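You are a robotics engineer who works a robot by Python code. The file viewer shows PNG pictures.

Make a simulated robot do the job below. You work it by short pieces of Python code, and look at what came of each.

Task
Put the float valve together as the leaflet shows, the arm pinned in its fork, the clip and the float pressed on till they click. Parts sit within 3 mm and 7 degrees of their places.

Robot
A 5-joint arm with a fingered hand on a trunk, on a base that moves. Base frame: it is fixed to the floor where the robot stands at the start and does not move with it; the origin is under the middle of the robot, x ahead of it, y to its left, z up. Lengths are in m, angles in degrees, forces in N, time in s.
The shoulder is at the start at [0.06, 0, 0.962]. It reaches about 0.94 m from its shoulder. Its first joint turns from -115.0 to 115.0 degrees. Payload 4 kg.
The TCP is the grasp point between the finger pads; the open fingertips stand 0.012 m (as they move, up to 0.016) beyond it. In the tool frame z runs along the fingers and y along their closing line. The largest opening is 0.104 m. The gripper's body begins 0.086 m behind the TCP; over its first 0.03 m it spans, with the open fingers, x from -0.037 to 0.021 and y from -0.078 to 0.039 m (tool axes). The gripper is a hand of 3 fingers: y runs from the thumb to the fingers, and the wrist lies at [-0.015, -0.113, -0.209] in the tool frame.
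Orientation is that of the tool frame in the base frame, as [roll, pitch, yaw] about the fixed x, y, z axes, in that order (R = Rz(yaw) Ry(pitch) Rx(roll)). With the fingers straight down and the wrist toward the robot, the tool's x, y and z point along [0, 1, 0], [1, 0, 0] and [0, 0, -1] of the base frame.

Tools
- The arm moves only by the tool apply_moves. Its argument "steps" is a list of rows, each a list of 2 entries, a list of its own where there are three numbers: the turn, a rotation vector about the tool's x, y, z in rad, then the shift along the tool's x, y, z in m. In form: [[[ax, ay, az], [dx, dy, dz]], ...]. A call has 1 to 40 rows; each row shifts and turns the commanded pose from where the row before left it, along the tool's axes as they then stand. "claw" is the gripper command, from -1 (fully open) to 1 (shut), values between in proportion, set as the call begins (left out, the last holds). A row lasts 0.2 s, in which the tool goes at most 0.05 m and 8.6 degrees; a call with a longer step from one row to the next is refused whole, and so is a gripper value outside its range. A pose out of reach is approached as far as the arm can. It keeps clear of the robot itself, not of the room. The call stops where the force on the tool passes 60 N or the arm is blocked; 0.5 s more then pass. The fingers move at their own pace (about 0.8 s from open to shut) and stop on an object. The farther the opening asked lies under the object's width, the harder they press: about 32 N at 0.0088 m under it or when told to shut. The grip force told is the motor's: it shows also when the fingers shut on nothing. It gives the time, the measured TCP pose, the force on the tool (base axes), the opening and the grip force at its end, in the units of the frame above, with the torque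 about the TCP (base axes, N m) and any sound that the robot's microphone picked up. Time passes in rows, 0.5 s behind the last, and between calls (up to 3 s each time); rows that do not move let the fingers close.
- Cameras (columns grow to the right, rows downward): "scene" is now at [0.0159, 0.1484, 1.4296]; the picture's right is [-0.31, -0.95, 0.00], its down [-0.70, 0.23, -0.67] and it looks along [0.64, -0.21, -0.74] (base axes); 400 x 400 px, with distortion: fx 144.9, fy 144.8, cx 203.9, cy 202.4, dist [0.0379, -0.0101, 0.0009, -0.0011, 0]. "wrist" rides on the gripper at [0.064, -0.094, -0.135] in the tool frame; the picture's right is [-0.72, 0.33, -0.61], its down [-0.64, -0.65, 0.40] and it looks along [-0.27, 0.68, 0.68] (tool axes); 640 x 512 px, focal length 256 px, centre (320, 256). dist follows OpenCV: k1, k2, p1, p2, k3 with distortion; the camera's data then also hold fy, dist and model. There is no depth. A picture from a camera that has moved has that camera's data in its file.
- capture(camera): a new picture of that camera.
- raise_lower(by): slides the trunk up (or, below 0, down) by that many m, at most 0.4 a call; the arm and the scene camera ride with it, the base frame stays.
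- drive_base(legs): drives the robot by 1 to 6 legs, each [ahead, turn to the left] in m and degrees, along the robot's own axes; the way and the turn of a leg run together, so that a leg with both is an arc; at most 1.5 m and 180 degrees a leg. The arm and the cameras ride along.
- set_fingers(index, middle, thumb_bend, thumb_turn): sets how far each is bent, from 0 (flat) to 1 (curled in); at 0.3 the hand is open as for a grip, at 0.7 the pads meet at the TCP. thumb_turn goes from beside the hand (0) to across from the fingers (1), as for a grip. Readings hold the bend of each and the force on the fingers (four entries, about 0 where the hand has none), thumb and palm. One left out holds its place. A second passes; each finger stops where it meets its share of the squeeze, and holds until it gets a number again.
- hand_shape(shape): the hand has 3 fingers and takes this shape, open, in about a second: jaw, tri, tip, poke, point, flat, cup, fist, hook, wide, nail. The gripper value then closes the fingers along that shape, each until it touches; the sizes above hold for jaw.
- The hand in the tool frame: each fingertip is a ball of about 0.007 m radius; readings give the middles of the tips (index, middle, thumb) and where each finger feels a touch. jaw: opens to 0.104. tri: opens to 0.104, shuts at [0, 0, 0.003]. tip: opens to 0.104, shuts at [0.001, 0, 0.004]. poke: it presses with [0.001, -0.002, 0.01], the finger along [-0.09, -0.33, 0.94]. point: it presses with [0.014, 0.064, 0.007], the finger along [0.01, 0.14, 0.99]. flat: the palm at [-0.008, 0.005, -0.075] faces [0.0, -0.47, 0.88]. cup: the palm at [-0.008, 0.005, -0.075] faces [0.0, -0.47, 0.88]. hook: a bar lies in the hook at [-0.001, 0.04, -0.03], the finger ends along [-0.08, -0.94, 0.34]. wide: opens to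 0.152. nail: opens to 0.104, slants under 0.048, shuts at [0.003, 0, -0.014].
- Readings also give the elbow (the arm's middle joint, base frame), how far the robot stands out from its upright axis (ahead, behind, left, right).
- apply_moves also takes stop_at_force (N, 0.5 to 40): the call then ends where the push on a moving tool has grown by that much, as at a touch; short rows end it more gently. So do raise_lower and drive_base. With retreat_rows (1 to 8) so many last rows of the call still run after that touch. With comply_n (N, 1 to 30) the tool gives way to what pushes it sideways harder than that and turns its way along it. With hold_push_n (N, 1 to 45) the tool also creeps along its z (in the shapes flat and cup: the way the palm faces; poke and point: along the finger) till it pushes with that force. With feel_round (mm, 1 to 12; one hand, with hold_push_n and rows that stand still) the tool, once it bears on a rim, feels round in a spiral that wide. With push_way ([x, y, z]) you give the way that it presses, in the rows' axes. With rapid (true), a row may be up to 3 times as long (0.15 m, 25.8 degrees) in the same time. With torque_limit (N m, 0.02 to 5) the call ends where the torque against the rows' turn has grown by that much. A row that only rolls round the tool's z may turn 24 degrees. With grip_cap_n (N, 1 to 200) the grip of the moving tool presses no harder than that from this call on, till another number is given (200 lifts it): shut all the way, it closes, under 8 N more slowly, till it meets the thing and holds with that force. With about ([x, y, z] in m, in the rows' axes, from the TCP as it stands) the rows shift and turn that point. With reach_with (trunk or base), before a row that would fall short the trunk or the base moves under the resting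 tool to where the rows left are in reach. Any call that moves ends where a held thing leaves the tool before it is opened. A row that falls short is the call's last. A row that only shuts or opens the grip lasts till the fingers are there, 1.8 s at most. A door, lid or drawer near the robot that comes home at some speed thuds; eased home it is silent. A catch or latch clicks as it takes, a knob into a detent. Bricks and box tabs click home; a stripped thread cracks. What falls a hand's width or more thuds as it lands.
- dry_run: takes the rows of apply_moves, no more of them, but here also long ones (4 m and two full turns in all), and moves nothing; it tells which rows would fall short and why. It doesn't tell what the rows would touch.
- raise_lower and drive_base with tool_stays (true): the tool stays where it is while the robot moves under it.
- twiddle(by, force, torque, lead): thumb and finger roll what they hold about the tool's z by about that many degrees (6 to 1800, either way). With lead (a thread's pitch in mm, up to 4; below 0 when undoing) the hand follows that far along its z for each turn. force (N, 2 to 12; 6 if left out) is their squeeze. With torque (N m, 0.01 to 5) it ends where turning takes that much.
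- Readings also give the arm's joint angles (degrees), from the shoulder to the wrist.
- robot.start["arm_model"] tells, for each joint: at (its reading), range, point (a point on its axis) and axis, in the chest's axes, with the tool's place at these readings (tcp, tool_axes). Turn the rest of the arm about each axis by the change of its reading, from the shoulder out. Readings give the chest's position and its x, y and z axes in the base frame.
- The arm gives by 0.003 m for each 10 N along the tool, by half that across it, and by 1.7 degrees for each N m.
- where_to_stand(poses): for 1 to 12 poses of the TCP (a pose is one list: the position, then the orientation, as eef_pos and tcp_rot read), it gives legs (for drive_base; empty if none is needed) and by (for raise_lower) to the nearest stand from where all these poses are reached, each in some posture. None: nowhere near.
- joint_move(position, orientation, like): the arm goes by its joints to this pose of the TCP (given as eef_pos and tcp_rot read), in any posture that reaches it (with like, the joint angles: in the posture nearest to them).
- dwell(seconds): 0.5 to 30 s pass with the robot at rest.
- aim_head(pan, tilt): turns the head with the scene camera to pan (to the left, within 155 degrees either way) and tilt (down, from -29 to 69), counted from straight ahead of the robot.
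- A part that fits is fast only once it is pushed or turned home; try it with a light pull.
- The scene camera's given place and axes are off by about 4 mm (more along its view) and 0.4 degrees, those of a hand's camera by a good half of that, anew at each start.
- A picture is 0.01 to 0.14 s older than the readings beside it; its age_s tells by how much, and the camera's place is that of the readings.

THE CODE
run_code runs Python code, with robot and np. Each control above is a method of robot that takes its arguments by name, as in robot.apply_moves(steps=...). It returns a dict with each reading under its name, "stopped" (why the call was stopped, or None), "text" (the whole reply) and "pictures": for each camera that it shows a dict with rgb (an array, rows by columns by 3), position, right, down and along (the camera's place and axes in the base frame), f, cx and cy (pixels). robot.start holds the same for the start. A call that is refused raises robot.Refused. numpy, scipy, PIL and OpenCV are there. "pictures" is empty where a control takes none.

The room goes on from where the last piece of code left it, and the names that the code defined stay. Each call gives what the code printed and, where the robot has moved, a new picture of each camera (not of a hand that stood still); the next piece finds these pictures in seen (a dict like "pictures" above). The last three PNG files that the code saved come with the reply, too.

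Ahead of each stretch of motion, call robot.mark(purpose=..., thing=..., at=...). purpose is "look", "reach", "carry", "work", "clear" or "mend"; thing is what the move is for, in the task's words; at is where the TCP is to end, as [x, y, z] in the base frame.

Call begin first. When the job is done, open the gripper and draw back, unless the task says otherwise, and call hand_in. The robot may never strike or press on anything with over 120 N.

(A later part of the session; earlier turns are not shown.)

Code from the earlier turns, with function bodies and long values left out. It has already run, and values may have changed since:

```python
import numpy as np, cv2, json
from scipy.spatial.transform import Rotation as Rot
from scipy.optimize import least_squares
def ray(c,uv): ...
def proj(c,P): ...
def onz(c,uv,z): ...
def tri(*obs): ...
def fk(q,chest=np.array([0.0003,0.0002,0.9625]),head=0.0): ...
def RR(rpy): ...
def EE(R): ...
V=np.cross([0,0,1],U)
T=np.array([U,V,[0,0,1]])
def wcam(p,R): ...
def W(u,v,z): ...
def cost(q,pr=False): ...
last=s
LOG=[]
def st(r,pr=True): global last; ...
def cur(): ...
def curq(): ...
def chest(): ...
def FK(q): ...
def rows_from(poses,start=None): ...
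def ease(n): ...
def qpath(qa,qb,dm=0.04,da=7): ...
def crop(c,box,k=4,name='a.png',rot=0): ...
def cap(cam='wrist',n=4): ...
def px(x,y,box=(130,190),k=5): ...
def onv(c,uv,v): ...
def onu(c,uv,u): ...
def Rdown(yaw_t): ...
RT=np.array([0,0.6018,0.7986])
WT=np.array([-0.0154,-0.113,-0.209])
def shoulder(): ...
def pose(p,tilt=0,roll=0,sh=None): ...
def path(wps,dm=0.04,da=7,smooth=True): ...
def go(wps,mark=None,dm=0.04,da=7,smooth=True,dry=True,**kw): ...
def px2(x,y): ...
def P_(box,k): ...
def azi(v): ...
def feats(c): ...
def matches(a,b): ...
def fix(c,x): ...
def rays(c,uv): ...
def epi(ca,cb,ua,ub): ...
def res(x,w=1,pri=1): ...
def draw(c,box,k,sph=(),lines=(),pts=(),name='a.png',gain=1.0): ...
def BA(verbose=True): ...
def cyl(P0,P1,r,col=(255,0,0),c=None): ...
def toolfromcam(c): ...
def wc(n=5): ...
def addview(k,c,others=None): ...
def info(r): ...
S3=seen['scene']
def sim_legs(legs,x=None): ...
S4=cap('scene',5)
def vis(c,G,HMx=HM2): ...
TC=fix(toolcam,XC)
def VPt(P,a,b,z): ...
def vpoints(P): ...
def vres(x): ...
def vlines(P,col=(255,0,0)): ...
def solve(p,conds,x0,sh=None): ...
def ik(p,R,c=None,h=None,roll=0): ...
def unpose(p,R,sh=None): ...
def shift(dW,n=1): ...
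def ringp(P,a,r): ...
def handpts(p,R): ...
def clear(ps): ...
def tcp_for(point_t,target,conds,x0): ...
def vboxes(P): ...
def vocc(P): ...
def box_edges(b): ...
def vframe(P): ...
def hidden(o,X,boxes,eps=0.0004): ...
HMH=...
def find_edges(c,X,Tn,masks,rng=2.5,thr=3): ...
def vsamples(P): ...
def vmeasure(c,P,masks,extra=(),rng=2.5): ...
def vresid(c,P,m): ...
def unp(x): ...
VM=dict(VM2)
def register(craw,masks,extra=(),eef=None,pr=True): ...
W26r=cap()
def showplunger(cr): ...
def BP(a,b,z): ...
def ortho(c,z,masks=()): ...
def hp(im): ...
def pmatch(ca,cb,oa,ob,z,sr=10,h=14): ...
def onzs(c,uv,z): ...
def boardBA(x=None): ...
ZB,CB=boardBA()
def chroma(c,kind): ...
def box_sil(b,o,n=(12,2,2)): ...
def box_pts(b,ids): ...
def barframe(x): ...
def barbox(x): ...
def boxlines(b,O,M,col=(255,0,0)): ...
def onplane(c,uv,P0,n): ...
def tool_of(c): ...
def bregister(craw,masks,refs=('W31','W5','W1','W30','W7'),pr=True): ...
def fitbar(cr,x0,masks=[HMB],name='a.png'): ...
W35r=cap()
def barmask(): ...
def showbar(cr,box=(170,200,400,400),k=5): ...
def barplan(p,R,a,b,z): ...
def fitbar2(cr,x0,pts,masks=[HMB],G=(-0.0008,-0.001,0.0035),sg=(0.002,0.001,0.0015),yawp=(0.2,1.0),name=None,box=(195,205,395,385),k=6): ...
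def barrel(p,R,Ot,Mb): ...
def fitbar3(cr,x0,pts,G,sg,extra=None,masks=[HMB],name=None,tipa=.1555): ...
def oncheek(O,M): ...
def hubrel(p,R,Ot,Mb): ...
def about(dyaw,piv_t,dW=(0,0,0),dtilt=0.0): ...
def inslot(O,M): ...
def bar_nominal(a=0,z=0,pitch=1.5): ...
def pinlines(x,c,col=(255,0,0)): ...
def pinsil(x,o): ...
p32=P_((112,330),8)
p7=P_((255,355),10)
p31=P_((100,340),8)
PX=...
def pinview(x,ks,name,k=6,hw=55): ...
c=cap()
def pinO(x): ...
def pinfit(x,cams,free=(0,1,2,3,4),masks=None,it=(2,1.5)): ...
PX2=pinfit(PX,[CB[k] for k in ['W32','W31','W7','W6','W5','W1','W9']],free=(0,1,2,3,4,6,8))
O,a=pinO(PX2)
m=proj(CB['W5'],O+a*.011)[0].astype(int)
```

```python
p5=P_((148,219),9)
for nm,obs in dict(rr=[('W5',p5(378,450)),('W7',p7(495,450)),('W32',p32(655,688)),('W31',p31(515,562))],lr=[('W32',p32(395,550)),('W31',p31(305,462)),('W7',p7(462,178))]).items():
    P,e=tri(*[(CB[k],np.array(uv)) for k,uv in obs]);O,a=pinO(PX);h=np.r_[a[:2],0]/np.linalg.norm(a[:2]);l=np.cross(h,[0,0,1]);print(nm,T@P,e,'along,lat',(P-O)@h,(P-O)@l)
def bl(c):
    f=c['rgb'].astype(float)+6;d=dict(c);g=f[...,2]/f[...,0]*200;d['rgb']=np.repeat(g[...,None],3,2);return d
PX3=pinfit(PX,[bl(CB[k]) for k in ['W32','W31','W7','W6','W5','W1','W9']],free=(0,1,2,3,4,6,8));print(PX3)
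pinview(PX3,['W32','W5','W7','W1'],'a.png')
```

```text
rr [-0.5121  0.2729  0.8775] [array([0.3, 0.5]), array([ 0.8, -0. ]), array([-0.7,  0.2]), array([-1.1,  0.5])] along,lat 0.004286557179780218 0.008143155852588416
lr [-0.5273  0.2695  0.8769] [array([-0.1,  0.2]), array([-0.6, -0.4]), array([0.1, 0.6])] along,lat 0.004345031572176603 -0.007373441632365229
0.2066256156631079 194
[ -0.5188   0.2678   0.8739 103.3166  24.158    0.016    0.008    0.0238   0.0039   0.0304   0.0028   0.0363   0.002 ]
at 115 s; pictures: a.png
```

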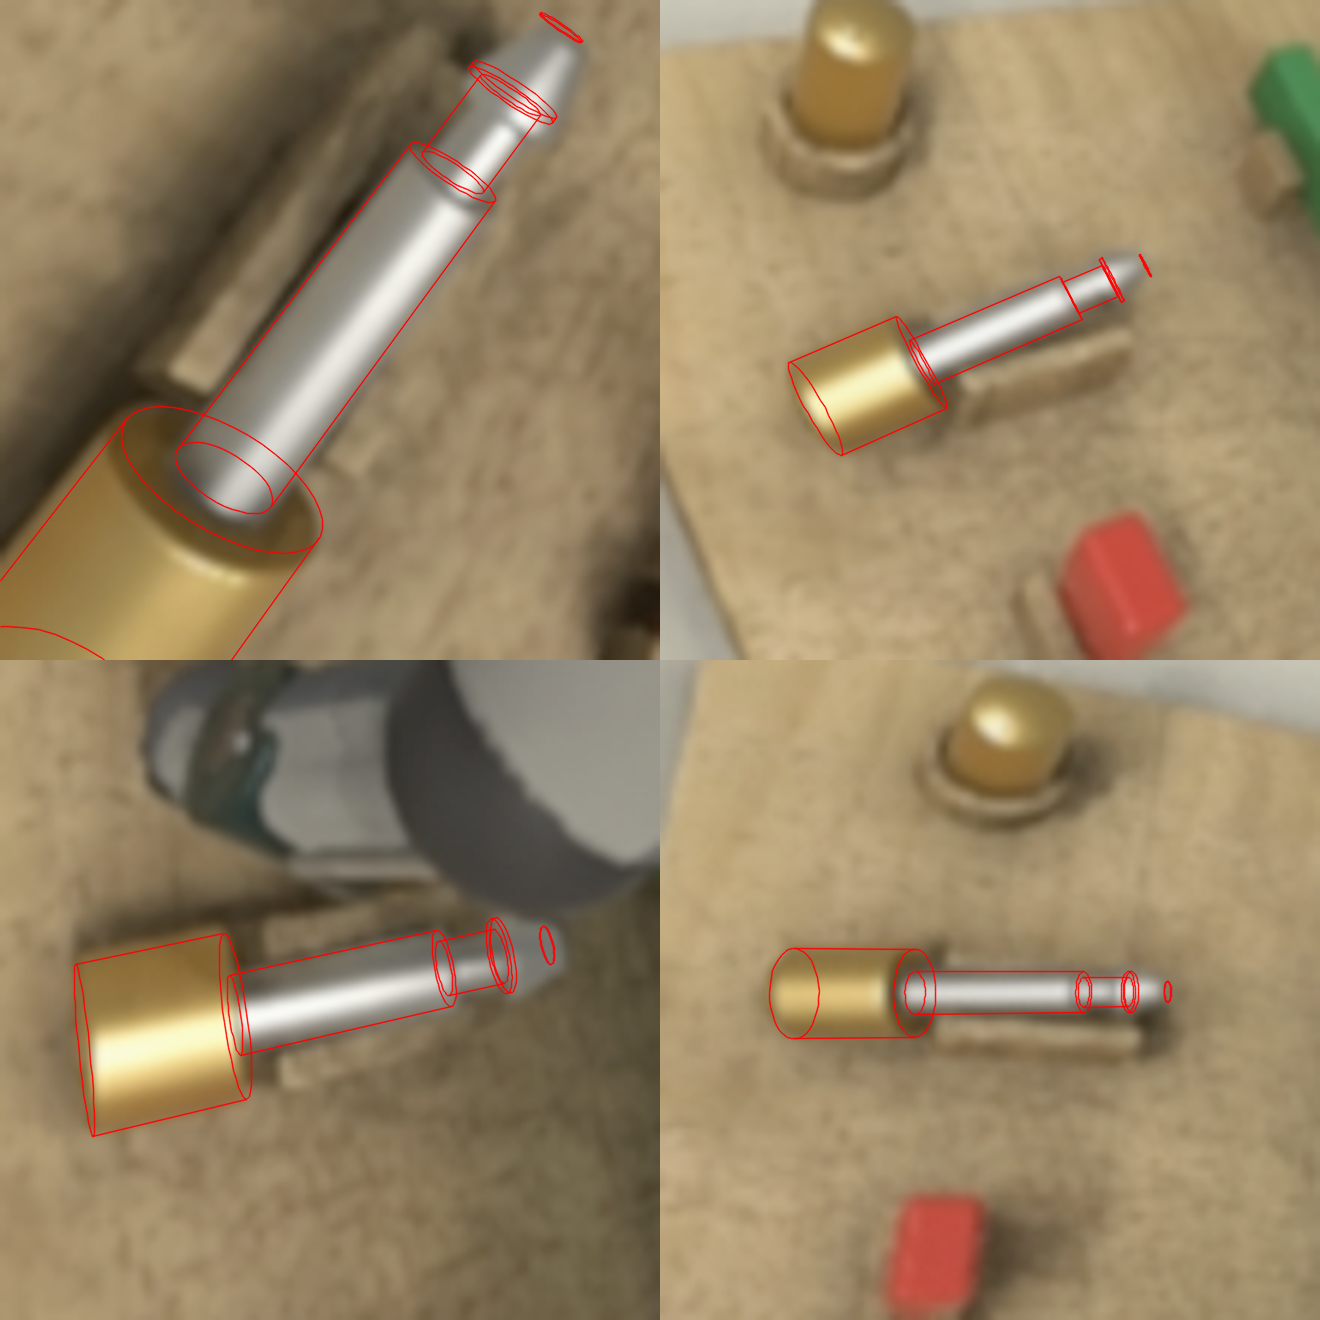

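```python
PX[4]=27.8
O,a=pinO(PX);print(T@a)
c0_,h0_=chest()
def stand(us,vs=None,dz=0):
    sh=shoulder().copy();t=T@sh;t[0]=us;t[2]+=dz
    if vs is not None: t[1]=vs
    sh=W(*t);return sh,sh-shoulder()+c0_
def solve2(pt_t,target,ax_t,ax_w,x0,sh):
    p=np.array(target)
    for i in range(4):
        r=least_squares(lambda x:pose(p,x[0],x[1],sh)[1]@ax_t-ax_w,x0);x=r.x;R=pose(p,x[0],x[1],sh)[1];p=target-R@pt_t
    return p,x,R,np.linalg.norm(r.fun)
HOLE=W(-0.2009,0.3744,0.957)
for us in (0.0,0.05,0.1,0.15,0.2,0.25):
  for dth in (0,8):
    sh,ch=stand(us);axt=np.array([-np.cos(np.radians(dth)),0,np.sin(np.radians(dth))]);pt=np.array([0,0,0.0045])
    p,x,R,e=solve2(pt,O-a*0.007,axt,a,[10,40],sh)
    q=ik(p,R,ch,h0_,x[1]);pe=np.linalg.norm(fk(q,ch,h0_)[0]-p)
    s='us %.2f dth %d pick %s e %.3f gamma %.1f q %s pe %.3f'%(us,dth,x.round(1),e,np.degrees(np.arcsin(-R[2,1])),q,pe)
    p,x,R,e=solve2(pt,HOLE-V*0.03,axt,V,[-30,x[1]],sh);q=ik(p,R,ch,h0_,x[1]);pe=np.linalg.norm(fk(q,ch,h0_)[0]-p)
    print(s,'| place',x.round(1),'e %.3f'%e,'y',(T@R[:,1]).round(2),q,'pe %.3f'%pe)
```

```text
[-0.1943  0.863   0.4664]
us 0.00 dth 0 pick [ -1.9 -54.3] e 0.000 gamma 13.0 q [ 35.3  33.4  85.3  26.2 -54.3] pe 0.001 | place [-37.  -64.6] e 0.000 y [-0.8 -0.  -0.6] [ 63.9  30.   72.9  77.2 -64.6] pe 0.001
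us 0.00 dth 8 pick [  6.  -58.7] e 0.000 gamma 9.0 q [ 35.1  30.1  94.1  12.7 -58.7] pe 0.000 | place [-29.9 -69. ] e 0.000 y [-0.83  0.   -0.56] [ 63.6  24.1  81.6  67.2 -69. ] pe 0.000
us 0.05 dth 0 pick [ -0.9 -52.4] e 0.000 gamma 11.5 q [ 33.   39.8  74.8  29.3 -52.4] pe 0.000 | place [-37.  -60.1] e 0.000 y [-0.8 -0.  -0.6] [ 59.4  34.6  65.4  80.  -60.1] pe 0.000
us 0.05 dth 8 pick [  7.3 -56.8] e 0.000 gamma 7.2 q [ 32.8  35.9  84.8  15.  -56.8] pe 0.000 | place [-29.6 -64.5] e 0.000 y [-0.83  0.   -0.55] [ 59.2  28.1  75.5  69.  -64.5] pe 0.001
us 0.10 dth 0 pick [  0.  -50.7] e 0.000 gamma 10.1 q [ 30.9  47.3  61.8  33.8 -50.7] pe 0.001 | place [-37. -56.] e 0.000 y [-0.8 -0.  -0.6] [ 55.3  40.6  55.5  83.9 -56. ] pe 0.000
us 0.10 dth 8 pick [  8.4 -55.1] e 0.000 gamma 5.6 q [ 30.7  42.5  73.8  18.3 -55.1] pe 0.000 | place [-29.3 -60.3] e 0.000 y [-0.84 -0.   -0.54] [ 55.1  33.   67.8  71.5 -60.3] pe 0.001
us 0.15 dth 0 pick [  1.  -49.3] e 0.000 gamma 8.8 q [ 29.1  57.5  43.6  41.  -49.3] pe 0.001 | place [-37.  -52.2] e 0.000 y [-0.8  0.  -0.6] [ 51.6  49.   40.9  90.2 -52.2] pe 0.001
us 0.15 dth 8 pick [  9.6 -53.6] e 0.000 gamma 4.0 q [ 28.9  50.3  60.2  22.9 -53.6] pe 0.000 | place [-28.9 -56.6] e 0.000 y [-0.85  0.   -0.53] [ 51.3  39.   57.8  75.1 -56.6] pe 0.000
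us 0.20 dth 0 pick [  1.9 -47.9] e 0.000 gamma 7.6 q [ 27.4  74.5  12.3  51.4 -48.1] pe 0.002 | place [-37.  -48.8] e 0.000 y [-0.8  0.  -0.6] [ 48.2  64.2  12.3 101.7 -49. ] pe 0.002
us 0.20 dth 8 pick [ 10.7 -52.3] e 0.000 gamma 2.6 q [ 27.2  61.2  40.4  30.8 -52.3] pe 0.000 | place [-28.5 -53.1] e 0.000 y [-0.85 -0.   -0.52] [ 47.9  47.2  43.6  80.7 -53.1] pe 0.000
us 0.25 dth 0 pick [  2.8 -46.8] e 0.000 gamma 6.5 q [ 25.9  76.7  12.3  39.4 -47.5] pe 0.011 | place [-37.  -45.8] e 0.000 y [-0.8  0.  -0.6] [ 45.   64.2  12.3  94.7 -46.3] pe 0.007
us 0.25 dth 8 pick [ 11.7 -51.1] e 0.000 gamma 1.2 q [ 25.7  77.1  12.3  37.5 -51.4] pe 0.004 | place [-28. -50.] e 0.000 y [-0.86  0.   -0.51] [ 44.8  64.   12.3  93.8 -50.1] pe 0.001
at 115 s; pictures: none, as the robot has not moved
```

```python
def pin_t_lines(Ot,at,c,col=(255,0,0),x=PX):
    f=lambda s:Ot+at*s
    return cyl(f(-x[5]),f(0),x[6],col,c)+cyl(f(0),f(x[7]),x[8],col,c)+cyl(f(x[7]),f(x[9]),x[10],col,c)+cyl(f(x[9]),f(x[9]+.0005),x[8],col,c)+cyl(f(x[11]),f(x[11]+1e-4),x[12],col,c)
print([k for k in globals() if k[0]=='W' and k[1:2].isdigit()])
cand=[k for k in globals() if k[0]=='W' and k[1:2].isdigit() and isinstance(globals()[k],dict)]
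for k in cand: print(k,(T@globals()[k]['position']).round(3),end='; ')
```

```text
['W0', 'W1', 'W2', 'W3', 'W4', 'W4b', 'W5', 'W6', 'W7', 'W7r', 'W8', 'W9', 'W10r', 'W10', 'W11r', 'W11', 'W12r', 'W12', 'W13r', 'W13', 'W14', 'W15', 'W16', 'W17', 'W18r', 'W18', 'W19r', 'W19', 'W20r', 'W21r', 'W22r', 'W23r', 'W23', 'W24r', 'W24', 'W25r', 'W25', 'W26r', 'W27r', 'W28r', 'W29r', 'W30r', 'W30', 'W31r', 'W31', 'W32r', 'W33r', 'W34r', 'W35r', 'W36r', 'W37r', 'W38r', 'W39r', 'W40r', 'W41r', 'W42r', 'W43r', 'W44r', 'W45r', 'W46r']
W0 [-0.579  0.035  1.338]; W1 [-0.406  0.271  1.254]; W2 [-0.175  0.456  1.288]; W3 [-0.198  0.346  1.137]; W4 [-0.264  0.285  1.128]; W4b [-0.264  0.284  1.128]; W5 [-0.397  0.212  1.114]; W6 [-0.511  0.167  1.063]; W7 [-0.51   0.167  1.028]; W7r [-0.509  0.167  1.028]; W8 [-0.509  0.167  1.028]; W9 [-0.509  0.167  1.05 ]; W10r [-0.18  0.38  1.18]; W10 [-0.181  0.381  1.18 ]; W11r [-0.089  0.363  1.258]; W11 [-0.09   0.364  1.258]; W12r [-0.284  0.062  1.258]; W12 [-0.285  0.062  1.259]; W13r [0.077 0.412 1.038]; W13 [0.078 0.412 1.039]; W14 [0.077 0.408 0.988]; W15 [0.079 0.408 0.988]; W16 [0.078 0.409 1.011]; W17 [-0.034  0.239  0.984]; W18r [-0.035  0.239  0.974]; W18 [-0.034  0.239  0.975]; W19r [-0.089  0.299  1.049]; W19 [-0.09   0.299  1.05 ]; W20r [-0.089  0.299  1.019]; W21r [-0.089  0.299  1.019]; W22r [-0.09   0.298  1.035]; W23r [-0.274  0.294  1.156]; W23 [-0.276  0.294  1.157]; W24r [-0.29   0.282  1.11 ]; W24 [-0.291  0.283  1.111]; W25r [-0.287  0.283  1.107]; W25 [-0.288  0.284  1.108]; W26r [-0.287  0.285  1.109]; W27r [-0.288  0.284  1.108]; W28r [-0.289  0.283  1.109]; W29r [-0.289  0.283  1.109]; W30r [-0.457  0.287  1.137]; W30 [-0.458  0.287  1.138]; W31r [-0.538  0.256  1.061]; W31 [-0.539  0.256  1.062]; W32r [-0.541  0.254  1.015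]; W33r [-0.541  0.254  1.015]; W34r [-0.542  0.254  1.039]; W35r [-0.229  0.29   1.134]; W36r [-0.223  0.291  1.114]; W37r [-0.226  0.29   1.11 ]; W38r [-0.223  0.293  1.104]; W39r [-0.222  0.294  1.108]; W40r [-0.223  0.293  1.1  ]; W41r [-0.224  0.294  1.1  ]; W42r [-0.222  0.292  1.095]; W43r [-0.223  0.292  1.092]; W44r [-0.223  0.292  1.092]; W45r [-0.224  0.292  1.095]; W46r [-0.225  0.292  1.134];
at 115 s; pictures: none, as the robot has not moved
```

```python
c=dict(TC);c['rgb']=W35r['rgb']
at=np.array([-1.,0,0]);Ot=np.array([0,0,0.0055])+at*0.007
draw(c,(250,240,410,400),7,lines=pin_t_lines(Ot,at,c),name='a.png',gain=1.4)
c['rgb']=W26r['rgb'];draw(c,(250,240,410,400),7,lines=pin_t_lines(Ot,at,c),name='b.png',gain=1.4)
S=cap('scene',4);crop(S,(0,0,400,400),3,'c.png');print(T@S['position'])
```

```text
[-0.0534 -0.2346  1.4378]
at 115 s; pictures: a.png, b.png, c.png
```

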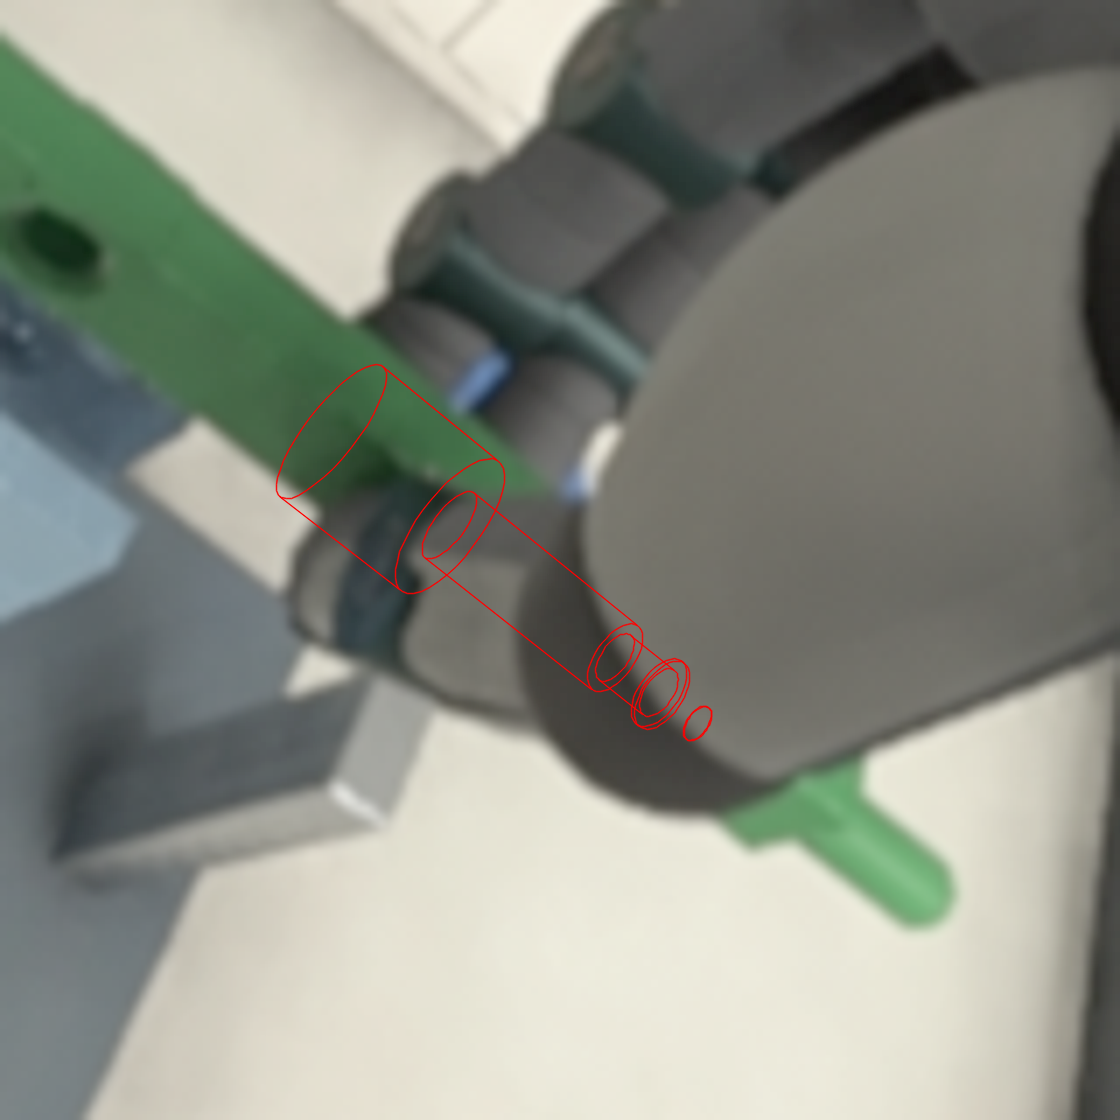

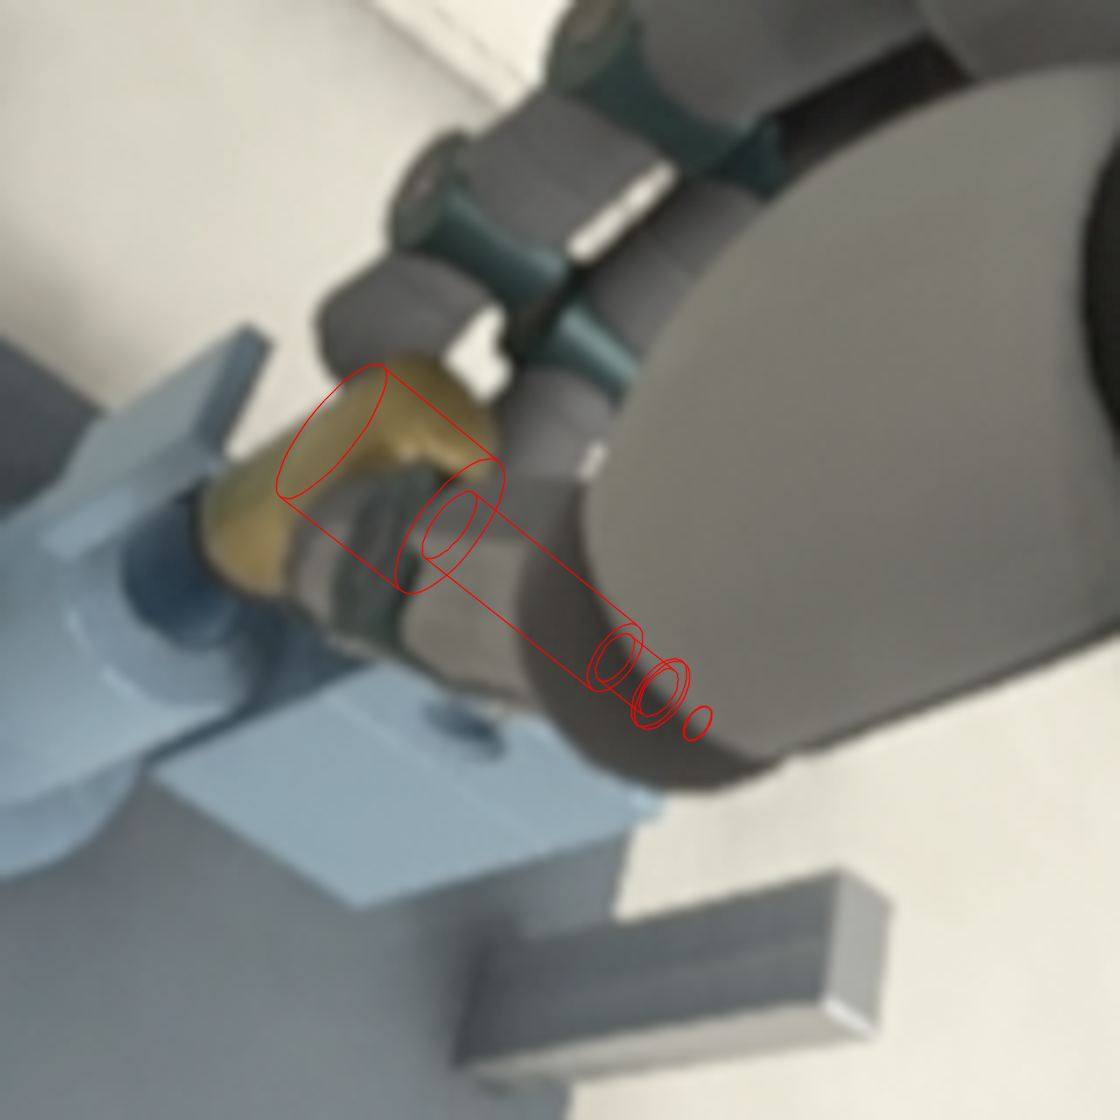

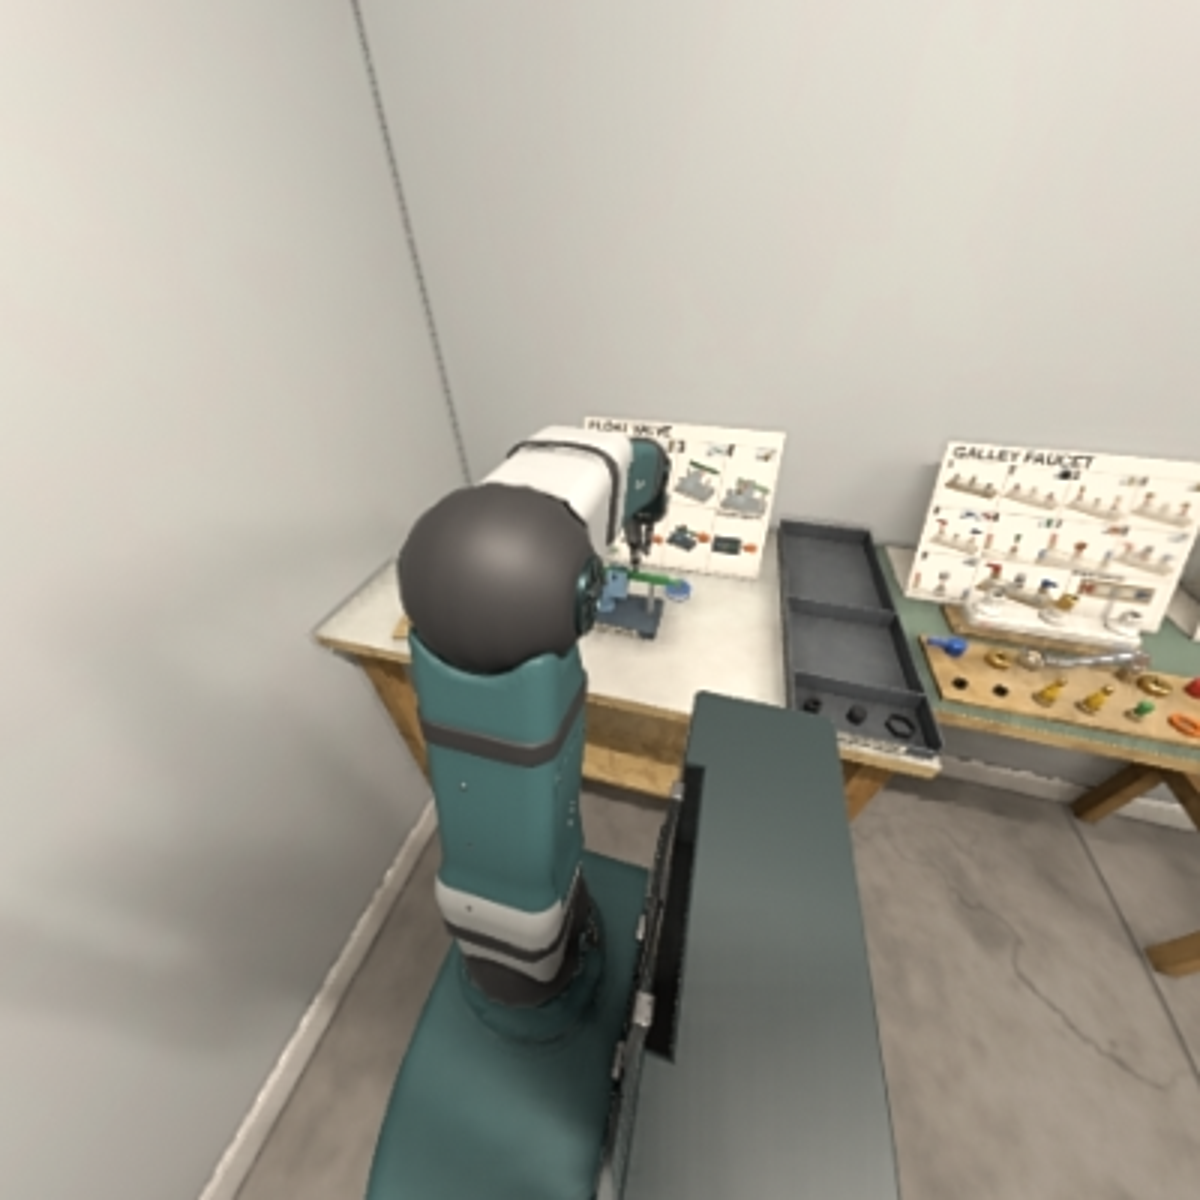

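```python
print(T@onz(S,(1150/3,965/3),0),T@onz(S,(1080/3,815/3),0),T@onz(S,(399,399),0),T@onz(S,(302,399),0),T@onz(S,(399,340),0))
cc=T@chest()[0];t=np.linspace(0,2*np.pi,200)
L=[W(cc[0]+0.24+0.3*np.cos(x),cc[1]+0.3*np.sin(x),0.0) for x in t]
L=[P for P in L if (P-S['position'])@S['along']>0.45]
draw(S,(0,0,400,400),3,lines=[(L,(255,0,0))],name='a.png');
for k in [k for k in globals() if k[0]=='S' and k[1:2].isdigit()]:
    c=globals()[k]
    if isinstance(c,dict): print(k,(T@c['position']).round(2),(T@np.array(c['along'])).round(2))
```

```text
[1.2128 0.3386 0.    ] [1.2313 0.7292 0.    ] [ 1.1016 -0.0807  0.    ] [ 0.5322 -0.2055  0.    ] [1.2615 0.2415 0.    ]
S0 [-0.11 -0.1   1.43] [-0.32  0.59 -0.74]
S1 [-0.11 -0.1   1.43] [-0.32  0.59 -0.74]
S2 [-0.11 -0.1   1.43] [-0.32  0.59 -0.74]
S3 [-0.05 -0.24  1.43] [ 0.18 -0.62 -0.77]
S4 [-0.04 -0.09  1.44] [ 0.35  0.65 -0.67]
S5 [ 0.07 -0.24  1.44] [-0.19  0.72 -0.67]
at 115 s; pictures: a.png
```

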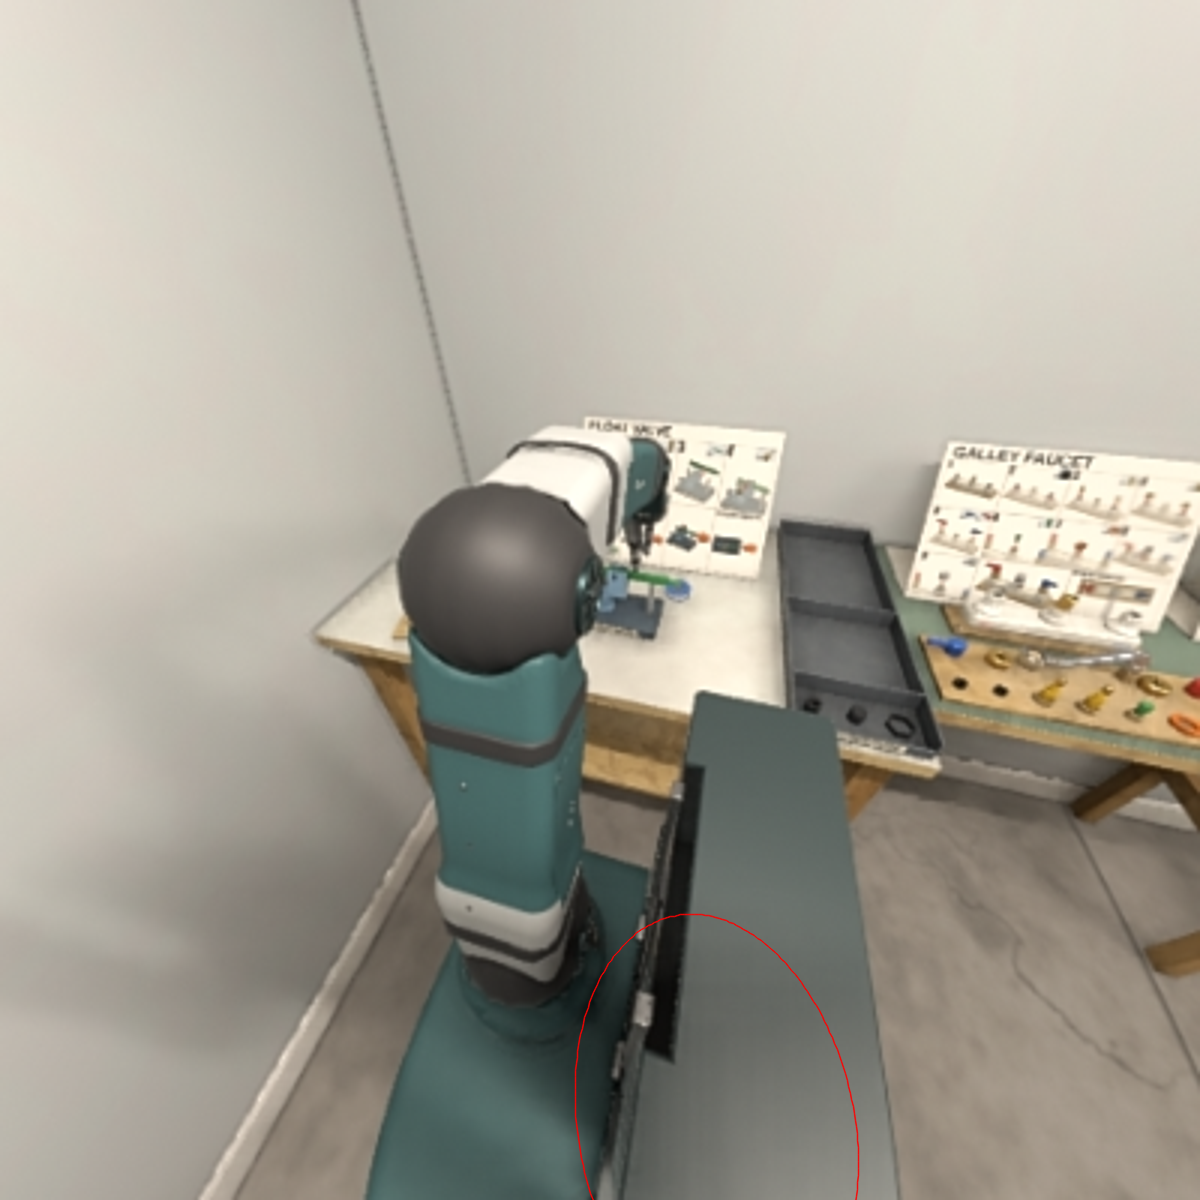

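```python
L=[W(cc[0]+0.25+0.3*np.cos(x),cc[1]+0.3*np.sin(x),0.0) for x in t]
for c,nm in ((S3,'a.png'),(S4,'b.png')):
    draw(c,(0,0,400,400),2,lines=[([P for P in L if (P-c['position'])@c['along']>0.45],(255,0,0))],name=nm)
```

```text
at 115 s; pictures: a.png, b.png
```

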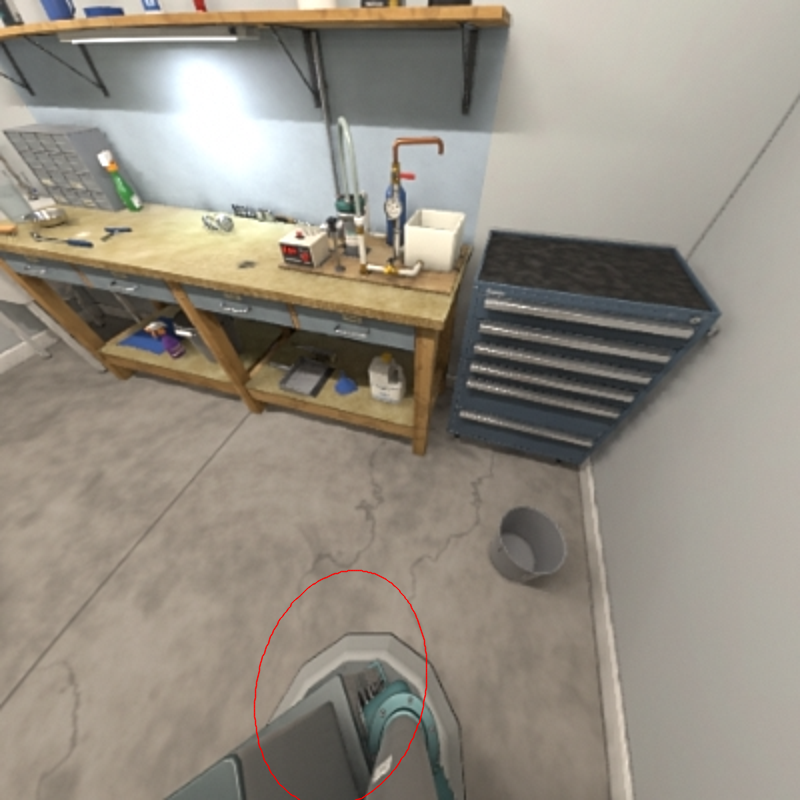

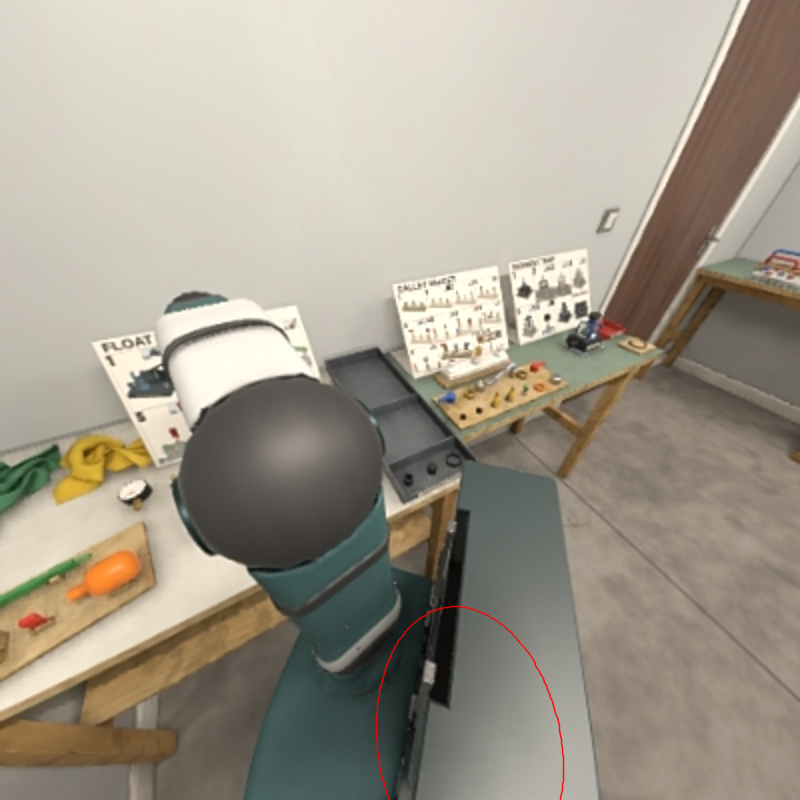

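```python
AXT=np.array([-1.,0,0]);PT=np.array([0,0,0.0036+0.0018])
O,a=pinO(PX);GP=O-a*0.0075
sh,ch=stand(0.12);p,x,R,e=solve2(PT,GP,AXT,a,[0,-50],sh)
robot.mark(purpose='reach',thing='pin',at=(p-R[:,2]*0.05).tolist())
r=st(robot.drive_base(legs=[[-0.268,0]]));print(T@shoulder(),chest())
p,x,R,e=solve2(PT,GP,AXT,a,[0,-50],shoulder());print(T@p,x,e,np.degrees(np.arcsin(-R[2,1])))
pre=p-R[:,2]*0.045;xp=solve(pre,lambda Q:Q@AXT-a,x)
wps=[(W(-0.20,0.28,1.01),0,-25),(W(-0.46,0.225,0.965),xp[0],xp[1]),(pre,xp[0],xp[1])]
ps=path(wps,0.04,7);print(len(ps),clear(ps));print([ (T@q[0]).round(3).tolist() for q in ps]);print(robot.dry_run(steps=rows_from(ps))['text'])
```

```text
t 117.4 stop None pos [0.1829, -0.3545, 0.9996] uvz [0.1102 0.3834 0.9996] rot [180.0, 0.1, 43.3] F [-0.1, 0.3, -0.6] Tq [0.02, 0.0, 0.0] open 0.0299 grip 0.2 q [89.9, 5.5, 104.7, 32.7, -0.5] chest [-0.2308, -0.016, 0.9628]
[ 0.1189 -0.146   0.9628] (array([-0.2308, -0.016 ,  0.9628]), np.float64(42.64947578758296))
[-0.5181  0.2578  0.8767] [  0.3309 -50.2729] 1.7792257380862175e-10 9.728814727009429
23 [np.float64(0.201), np.float64(0.202), np.float64(0.203), np.float64(0.204), np.float64(0.205), np.float64(0.205), np.float64(0.205), np.float64(0.204), np.float64(0.203), np.float64(0.202), np.float64(0.2), np.float64(0.198), np.float64(0.193), np.float64(0.185), np.float64(0.177), np.float64(0.167), np.float64(0.174), np.float64(0.166), np.float64(0.158), np.float64(0.148), np.float64(0.134), np.float64(0.12), np.float64(0.108)]
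[[0.095, 0.377, 1.001], [0.077, 0.37, 1.003], [0.056, 0.362, 1.004], [0.032, 0.353, 1.006], [0.005, 0.344, 1.007], [-0.024, 0.334, 1.008], [-0.055, 0.323, 1.009], [-0.087, 0.313, 1.01], [-0.122, 0.302, 1.01], [-0.157, 0.292, 1.01], [-0.193, 0.282, 1.01], [-0.229, 0.272, 1.009], [-0.267, 0.261, 1.007], [-0.304, 0.251, 1.002], [-0.34, 0.241, 0.996], [-0.374, 0.234, 0.989], [-0.406, 0.228, 0.982], [-0.433, 0.225, 0.974], [-0.457, 0.225, 0.966], [-0.478, 0.226, 0.956], [-0.495, 0.229, 0.942], [-0.51, 0.233, 0.928], [-0.522, 0.236, 0.916]]
every row is in reach
fingertips at the last pose, as now bent (base frame): [[0.552, 0.206, 0.902], [0.564, 0.197, 0.91], [0.529, 0.166, 0.915]]
at 117 s; pictures: scene, wrist
```

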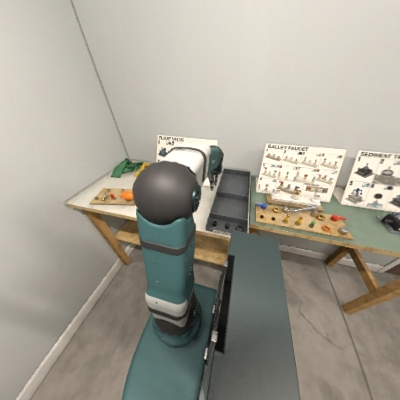

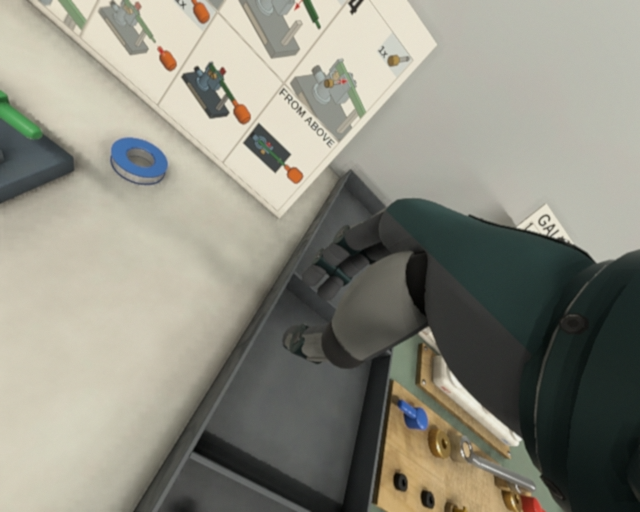

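```python
r=go(wps,mark=('reach','pin'),claw=0.5)
W50r=cap();c,pv,Rv=bregister(W50r,[HMH] if not isinstance(HMH,list) else HMH);CB['W50']=c
print('reading',T@cur()[0],'diff',T@(pv-cur()[0])*1000)
m=proj(c,O+a*0.011)[0].astype(int);draw(c,(m[0]-70,m[1]-70,m[0]+70,m[1]+70),7,lines=pinlines(PX,c),name='a.png',gain=1.2);
```

```text
t 122.5 stop None pos [0.5417, 0.1846, 0.9145] uvz [-0.5207  0.2375  0.9145] rot [-170.2, 27.7, 145.9] F [-0.6, -0.1, -0.3] Tq [0.02, 0.0, -0.01] open 0.0271 grip 0.1 q [28.9, 47.3, 55.7, 39.1, -48.9] chest [-0.2307, -0.0157, 0.9629]
 rows 23 err mm [ 1.3  1.6 -1.3] deg [0.1 0.1 0.1]
breg n 185 med px 0.05 [-1.07  1.05 -1.57 -0.05 -0.05 -0.06] tool [-0.52    0.2367  0.9143]
reading [-0.5207  0.2375  0.9145] diff [ 0.7488 -0.7279 -0.2449]
at 122 s; pictures: scene, wrist, a.png
```

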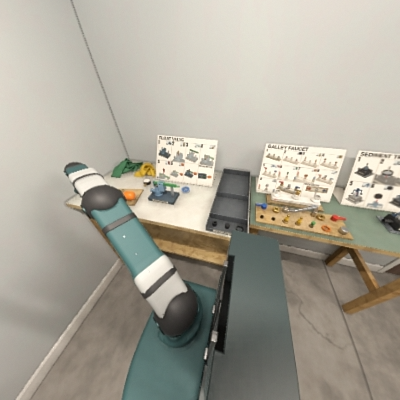

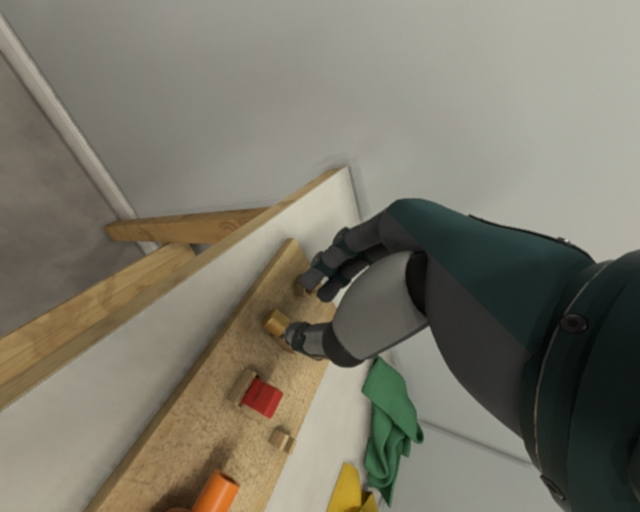

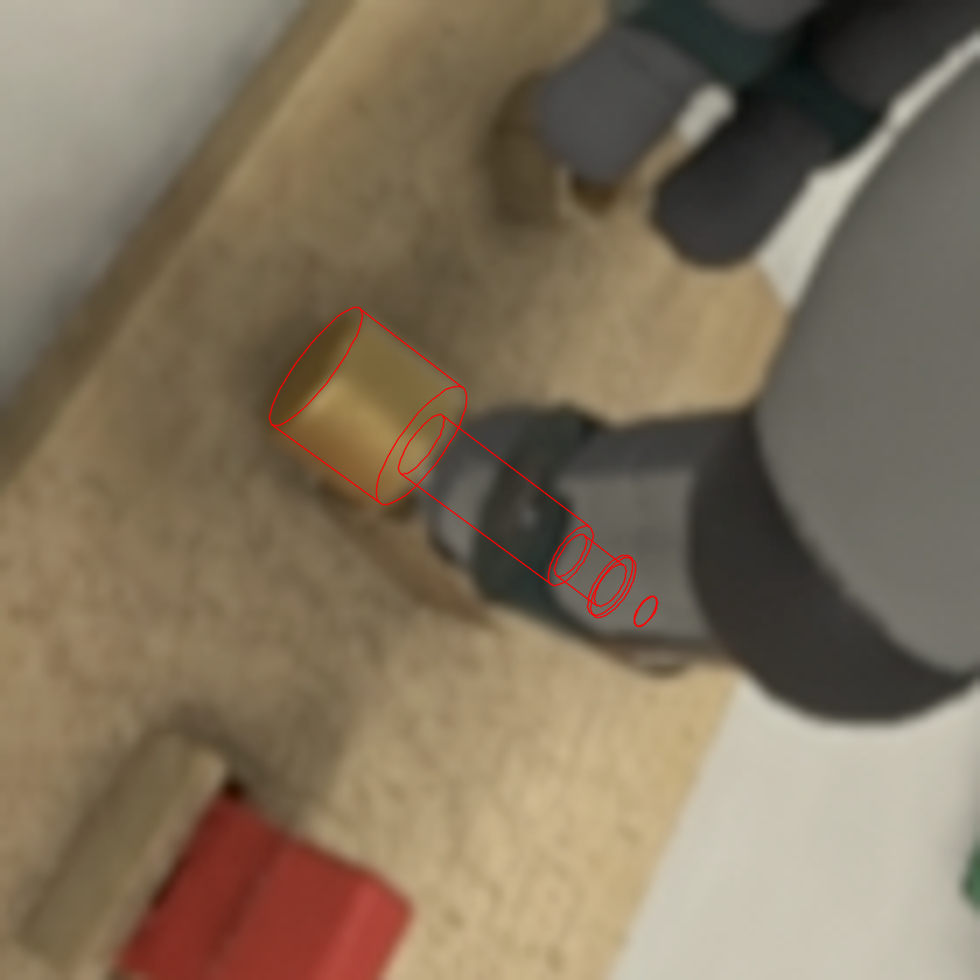

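```python
BIAS=np.array([-0.0007,0.0014,0.0019])
off=cur()[0]-pv
p,x,R,e=solve2(PT+BIAS,GP,AXT,a,[0,-50],shoulder());pg=p+off*0.7;xg=x
print(T@pg,x)
r=go([(pg-R[:,2]*0.005,x[0],x[1])],mark=('reach','pin'),dm=0.012)
W51r=cap();c,pv,Rv=bregister(W51r,[HMH] if not isinstance(HMH,list) else HMH);CB['W51']=c
print('diff',T@(pv-cur()[0])*1000,'GP in tool',(Rv.T@(GP-pv)-BIAS)*1000,'axis',Rv.T@a,last['fingertips'])
print('tip heights over board',[round((pv+Rv@(np.array(t)+BIAS))[2]-ZB,4) for t in last['fingertips']])
draw(c,(250,240,390,380),7,lines=pinlines(PX,c),name='a.png',gain=1.4);
```

```text
[-0.5173  0.257   0.8784] [  0.338  -50.2616]
t 123.8 stop None pos [0.5519, 0.1712, 0.8819] uvz [-0.5189  0.2542  0.8819] rot [-169.0, 27.7, 146.3] F [-0.4, -1.1, -0.6] Tq [0.03, 0.03, -0.04] open 0.0271 grip 0.2 q [30.0, 50.6, 54.8, 37.4, -50.2] chest [-0.2304, -0.0157, 0.9628]
 rows 4 err mm [-1.2 -0.3 -0.9] deg [-0.1  0.1 -0.1]
breg n 118 med px 0.05 [-0.93  0.6   0.25  0.02 -0.03 -0.11] tool [-0.518   0.2535  0.8814]
diff [ 0.9039 -0.7528 -0.5211] GP in tool [-0.8839 -1.0582  9.6817] axis [-1.     -0.0062  0.0006] [[0.008, 0.0205, 0.0042], [-0.0091, 0.0197, 0.0043], [-0.0002, -0.0214, 0.0028]]
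tip heights over board [np.float64(0.0093), np.float64(0.0174), np.float64(0.0216)]
at 124 s; pictures: scene, wrist, a.png
```

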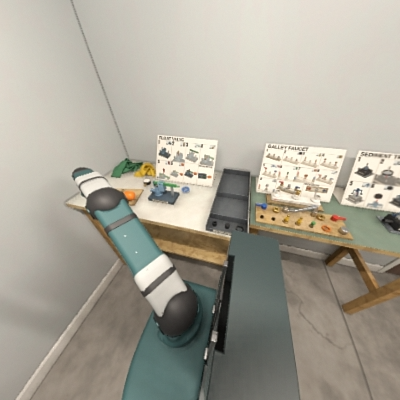

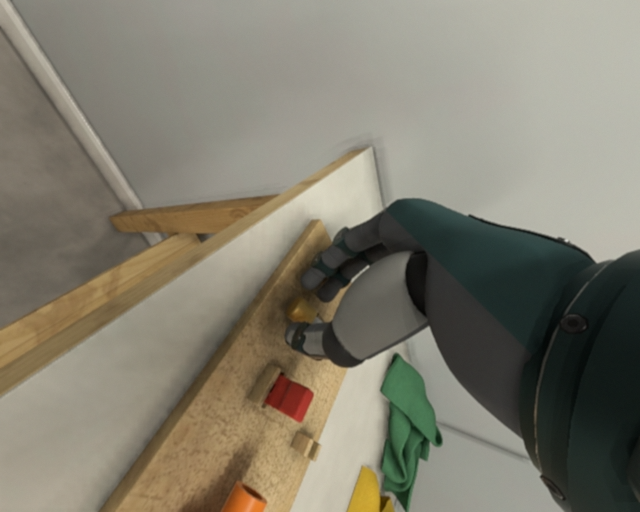

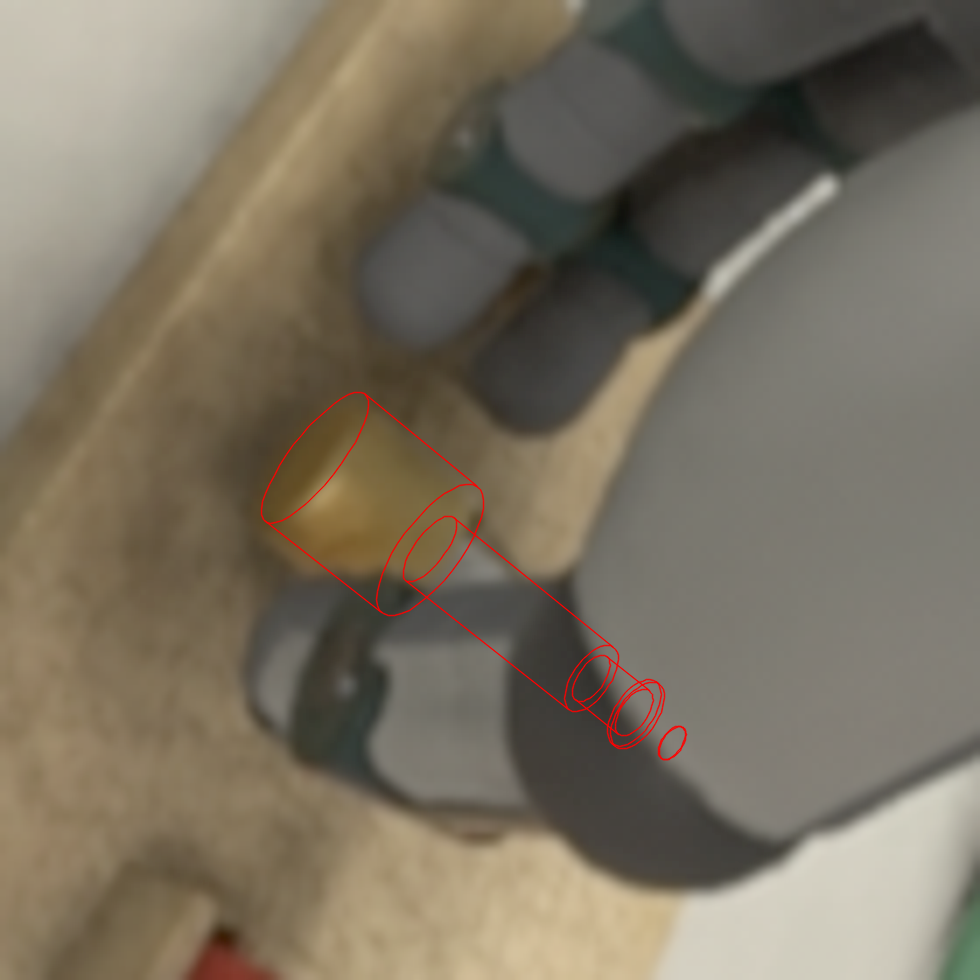

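```python
robot.mark(purpose='reach',thing='pin',at=pg.tolist())
r=st(robot.apply_moves(steps=[[[0,0,0],[-0.0008,-0.0006,0.002]],[[0,0,0],[-0.0005,-0.0003,0.0015]],[[0,0,0],[0,0,0.001]]],claw=0.6,stop_at_force=3.5));print(r.get('touch'),r['finger forces'],r['fingertips'])
W52r=cap();c,pv,Rv=bregister(W52r,[HMH] if not isinstance(HMH,list) else HMH);CB['W52']=c
print('diff',T@(pv-cur()[0])*1000,'GP in tool',(Rv.T@(GP-pv)-BIAS)*1000,'axis',Rv.T@a)
print('tip heights over board',[round((pv+Rv@(np.array(t)+BIAS))[2]-ZB,4) for t in last['fingertips']])
draw(c,(250,240,390,380),7,lines=pinlines(PX,c),name='a.png',gain=1.4);
```

```text
t 125.2 stop stopped in row 3: the force on the tool changed by as much as was asked; the commanded pose now lies on the row's line, as far along as the tool got pos [0.5538, 0.1669, 0.8803] uvz [-0.5174  0.2586  0.8803] rot [-168.8, 27.8, 146.3] F [-0.3, -0.4, 2.1] Tq [0.06, -0.01, 0.02] open 0.0188 grip 0.0 q [30.2, 50.9, 54.4, 37.3, -50.4] chest [-0.2306, -0.0158, 0.9629]
[[0.0123, 0.0159, 0.0115], None, None] [2.4, 0.0, 0.0, 0.0, 0.1, 0.0] [[0.0089, 0.0158, 0.0042], [-0.0089, 0.0169, 0.0036], [-0.0005, -0.0186, 0.003]]
breg n 117 med px 0.06 [-0.8   0.43 -0.07 -0.09  0.01 -0.13] tool [-0.5171  0.2568  0.8799]
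diff [ 0.2201 -1.8077 -0.3567] GP in tool [1.1955 0.0197 6.7043] axis [-1.     -0.0047  0.0021]
tip heights over board [np.float64(0.0083), np.float64(0.0169), np.float64(0.0197)]
at 125 s; pictures: scene, wrist, a.png
```

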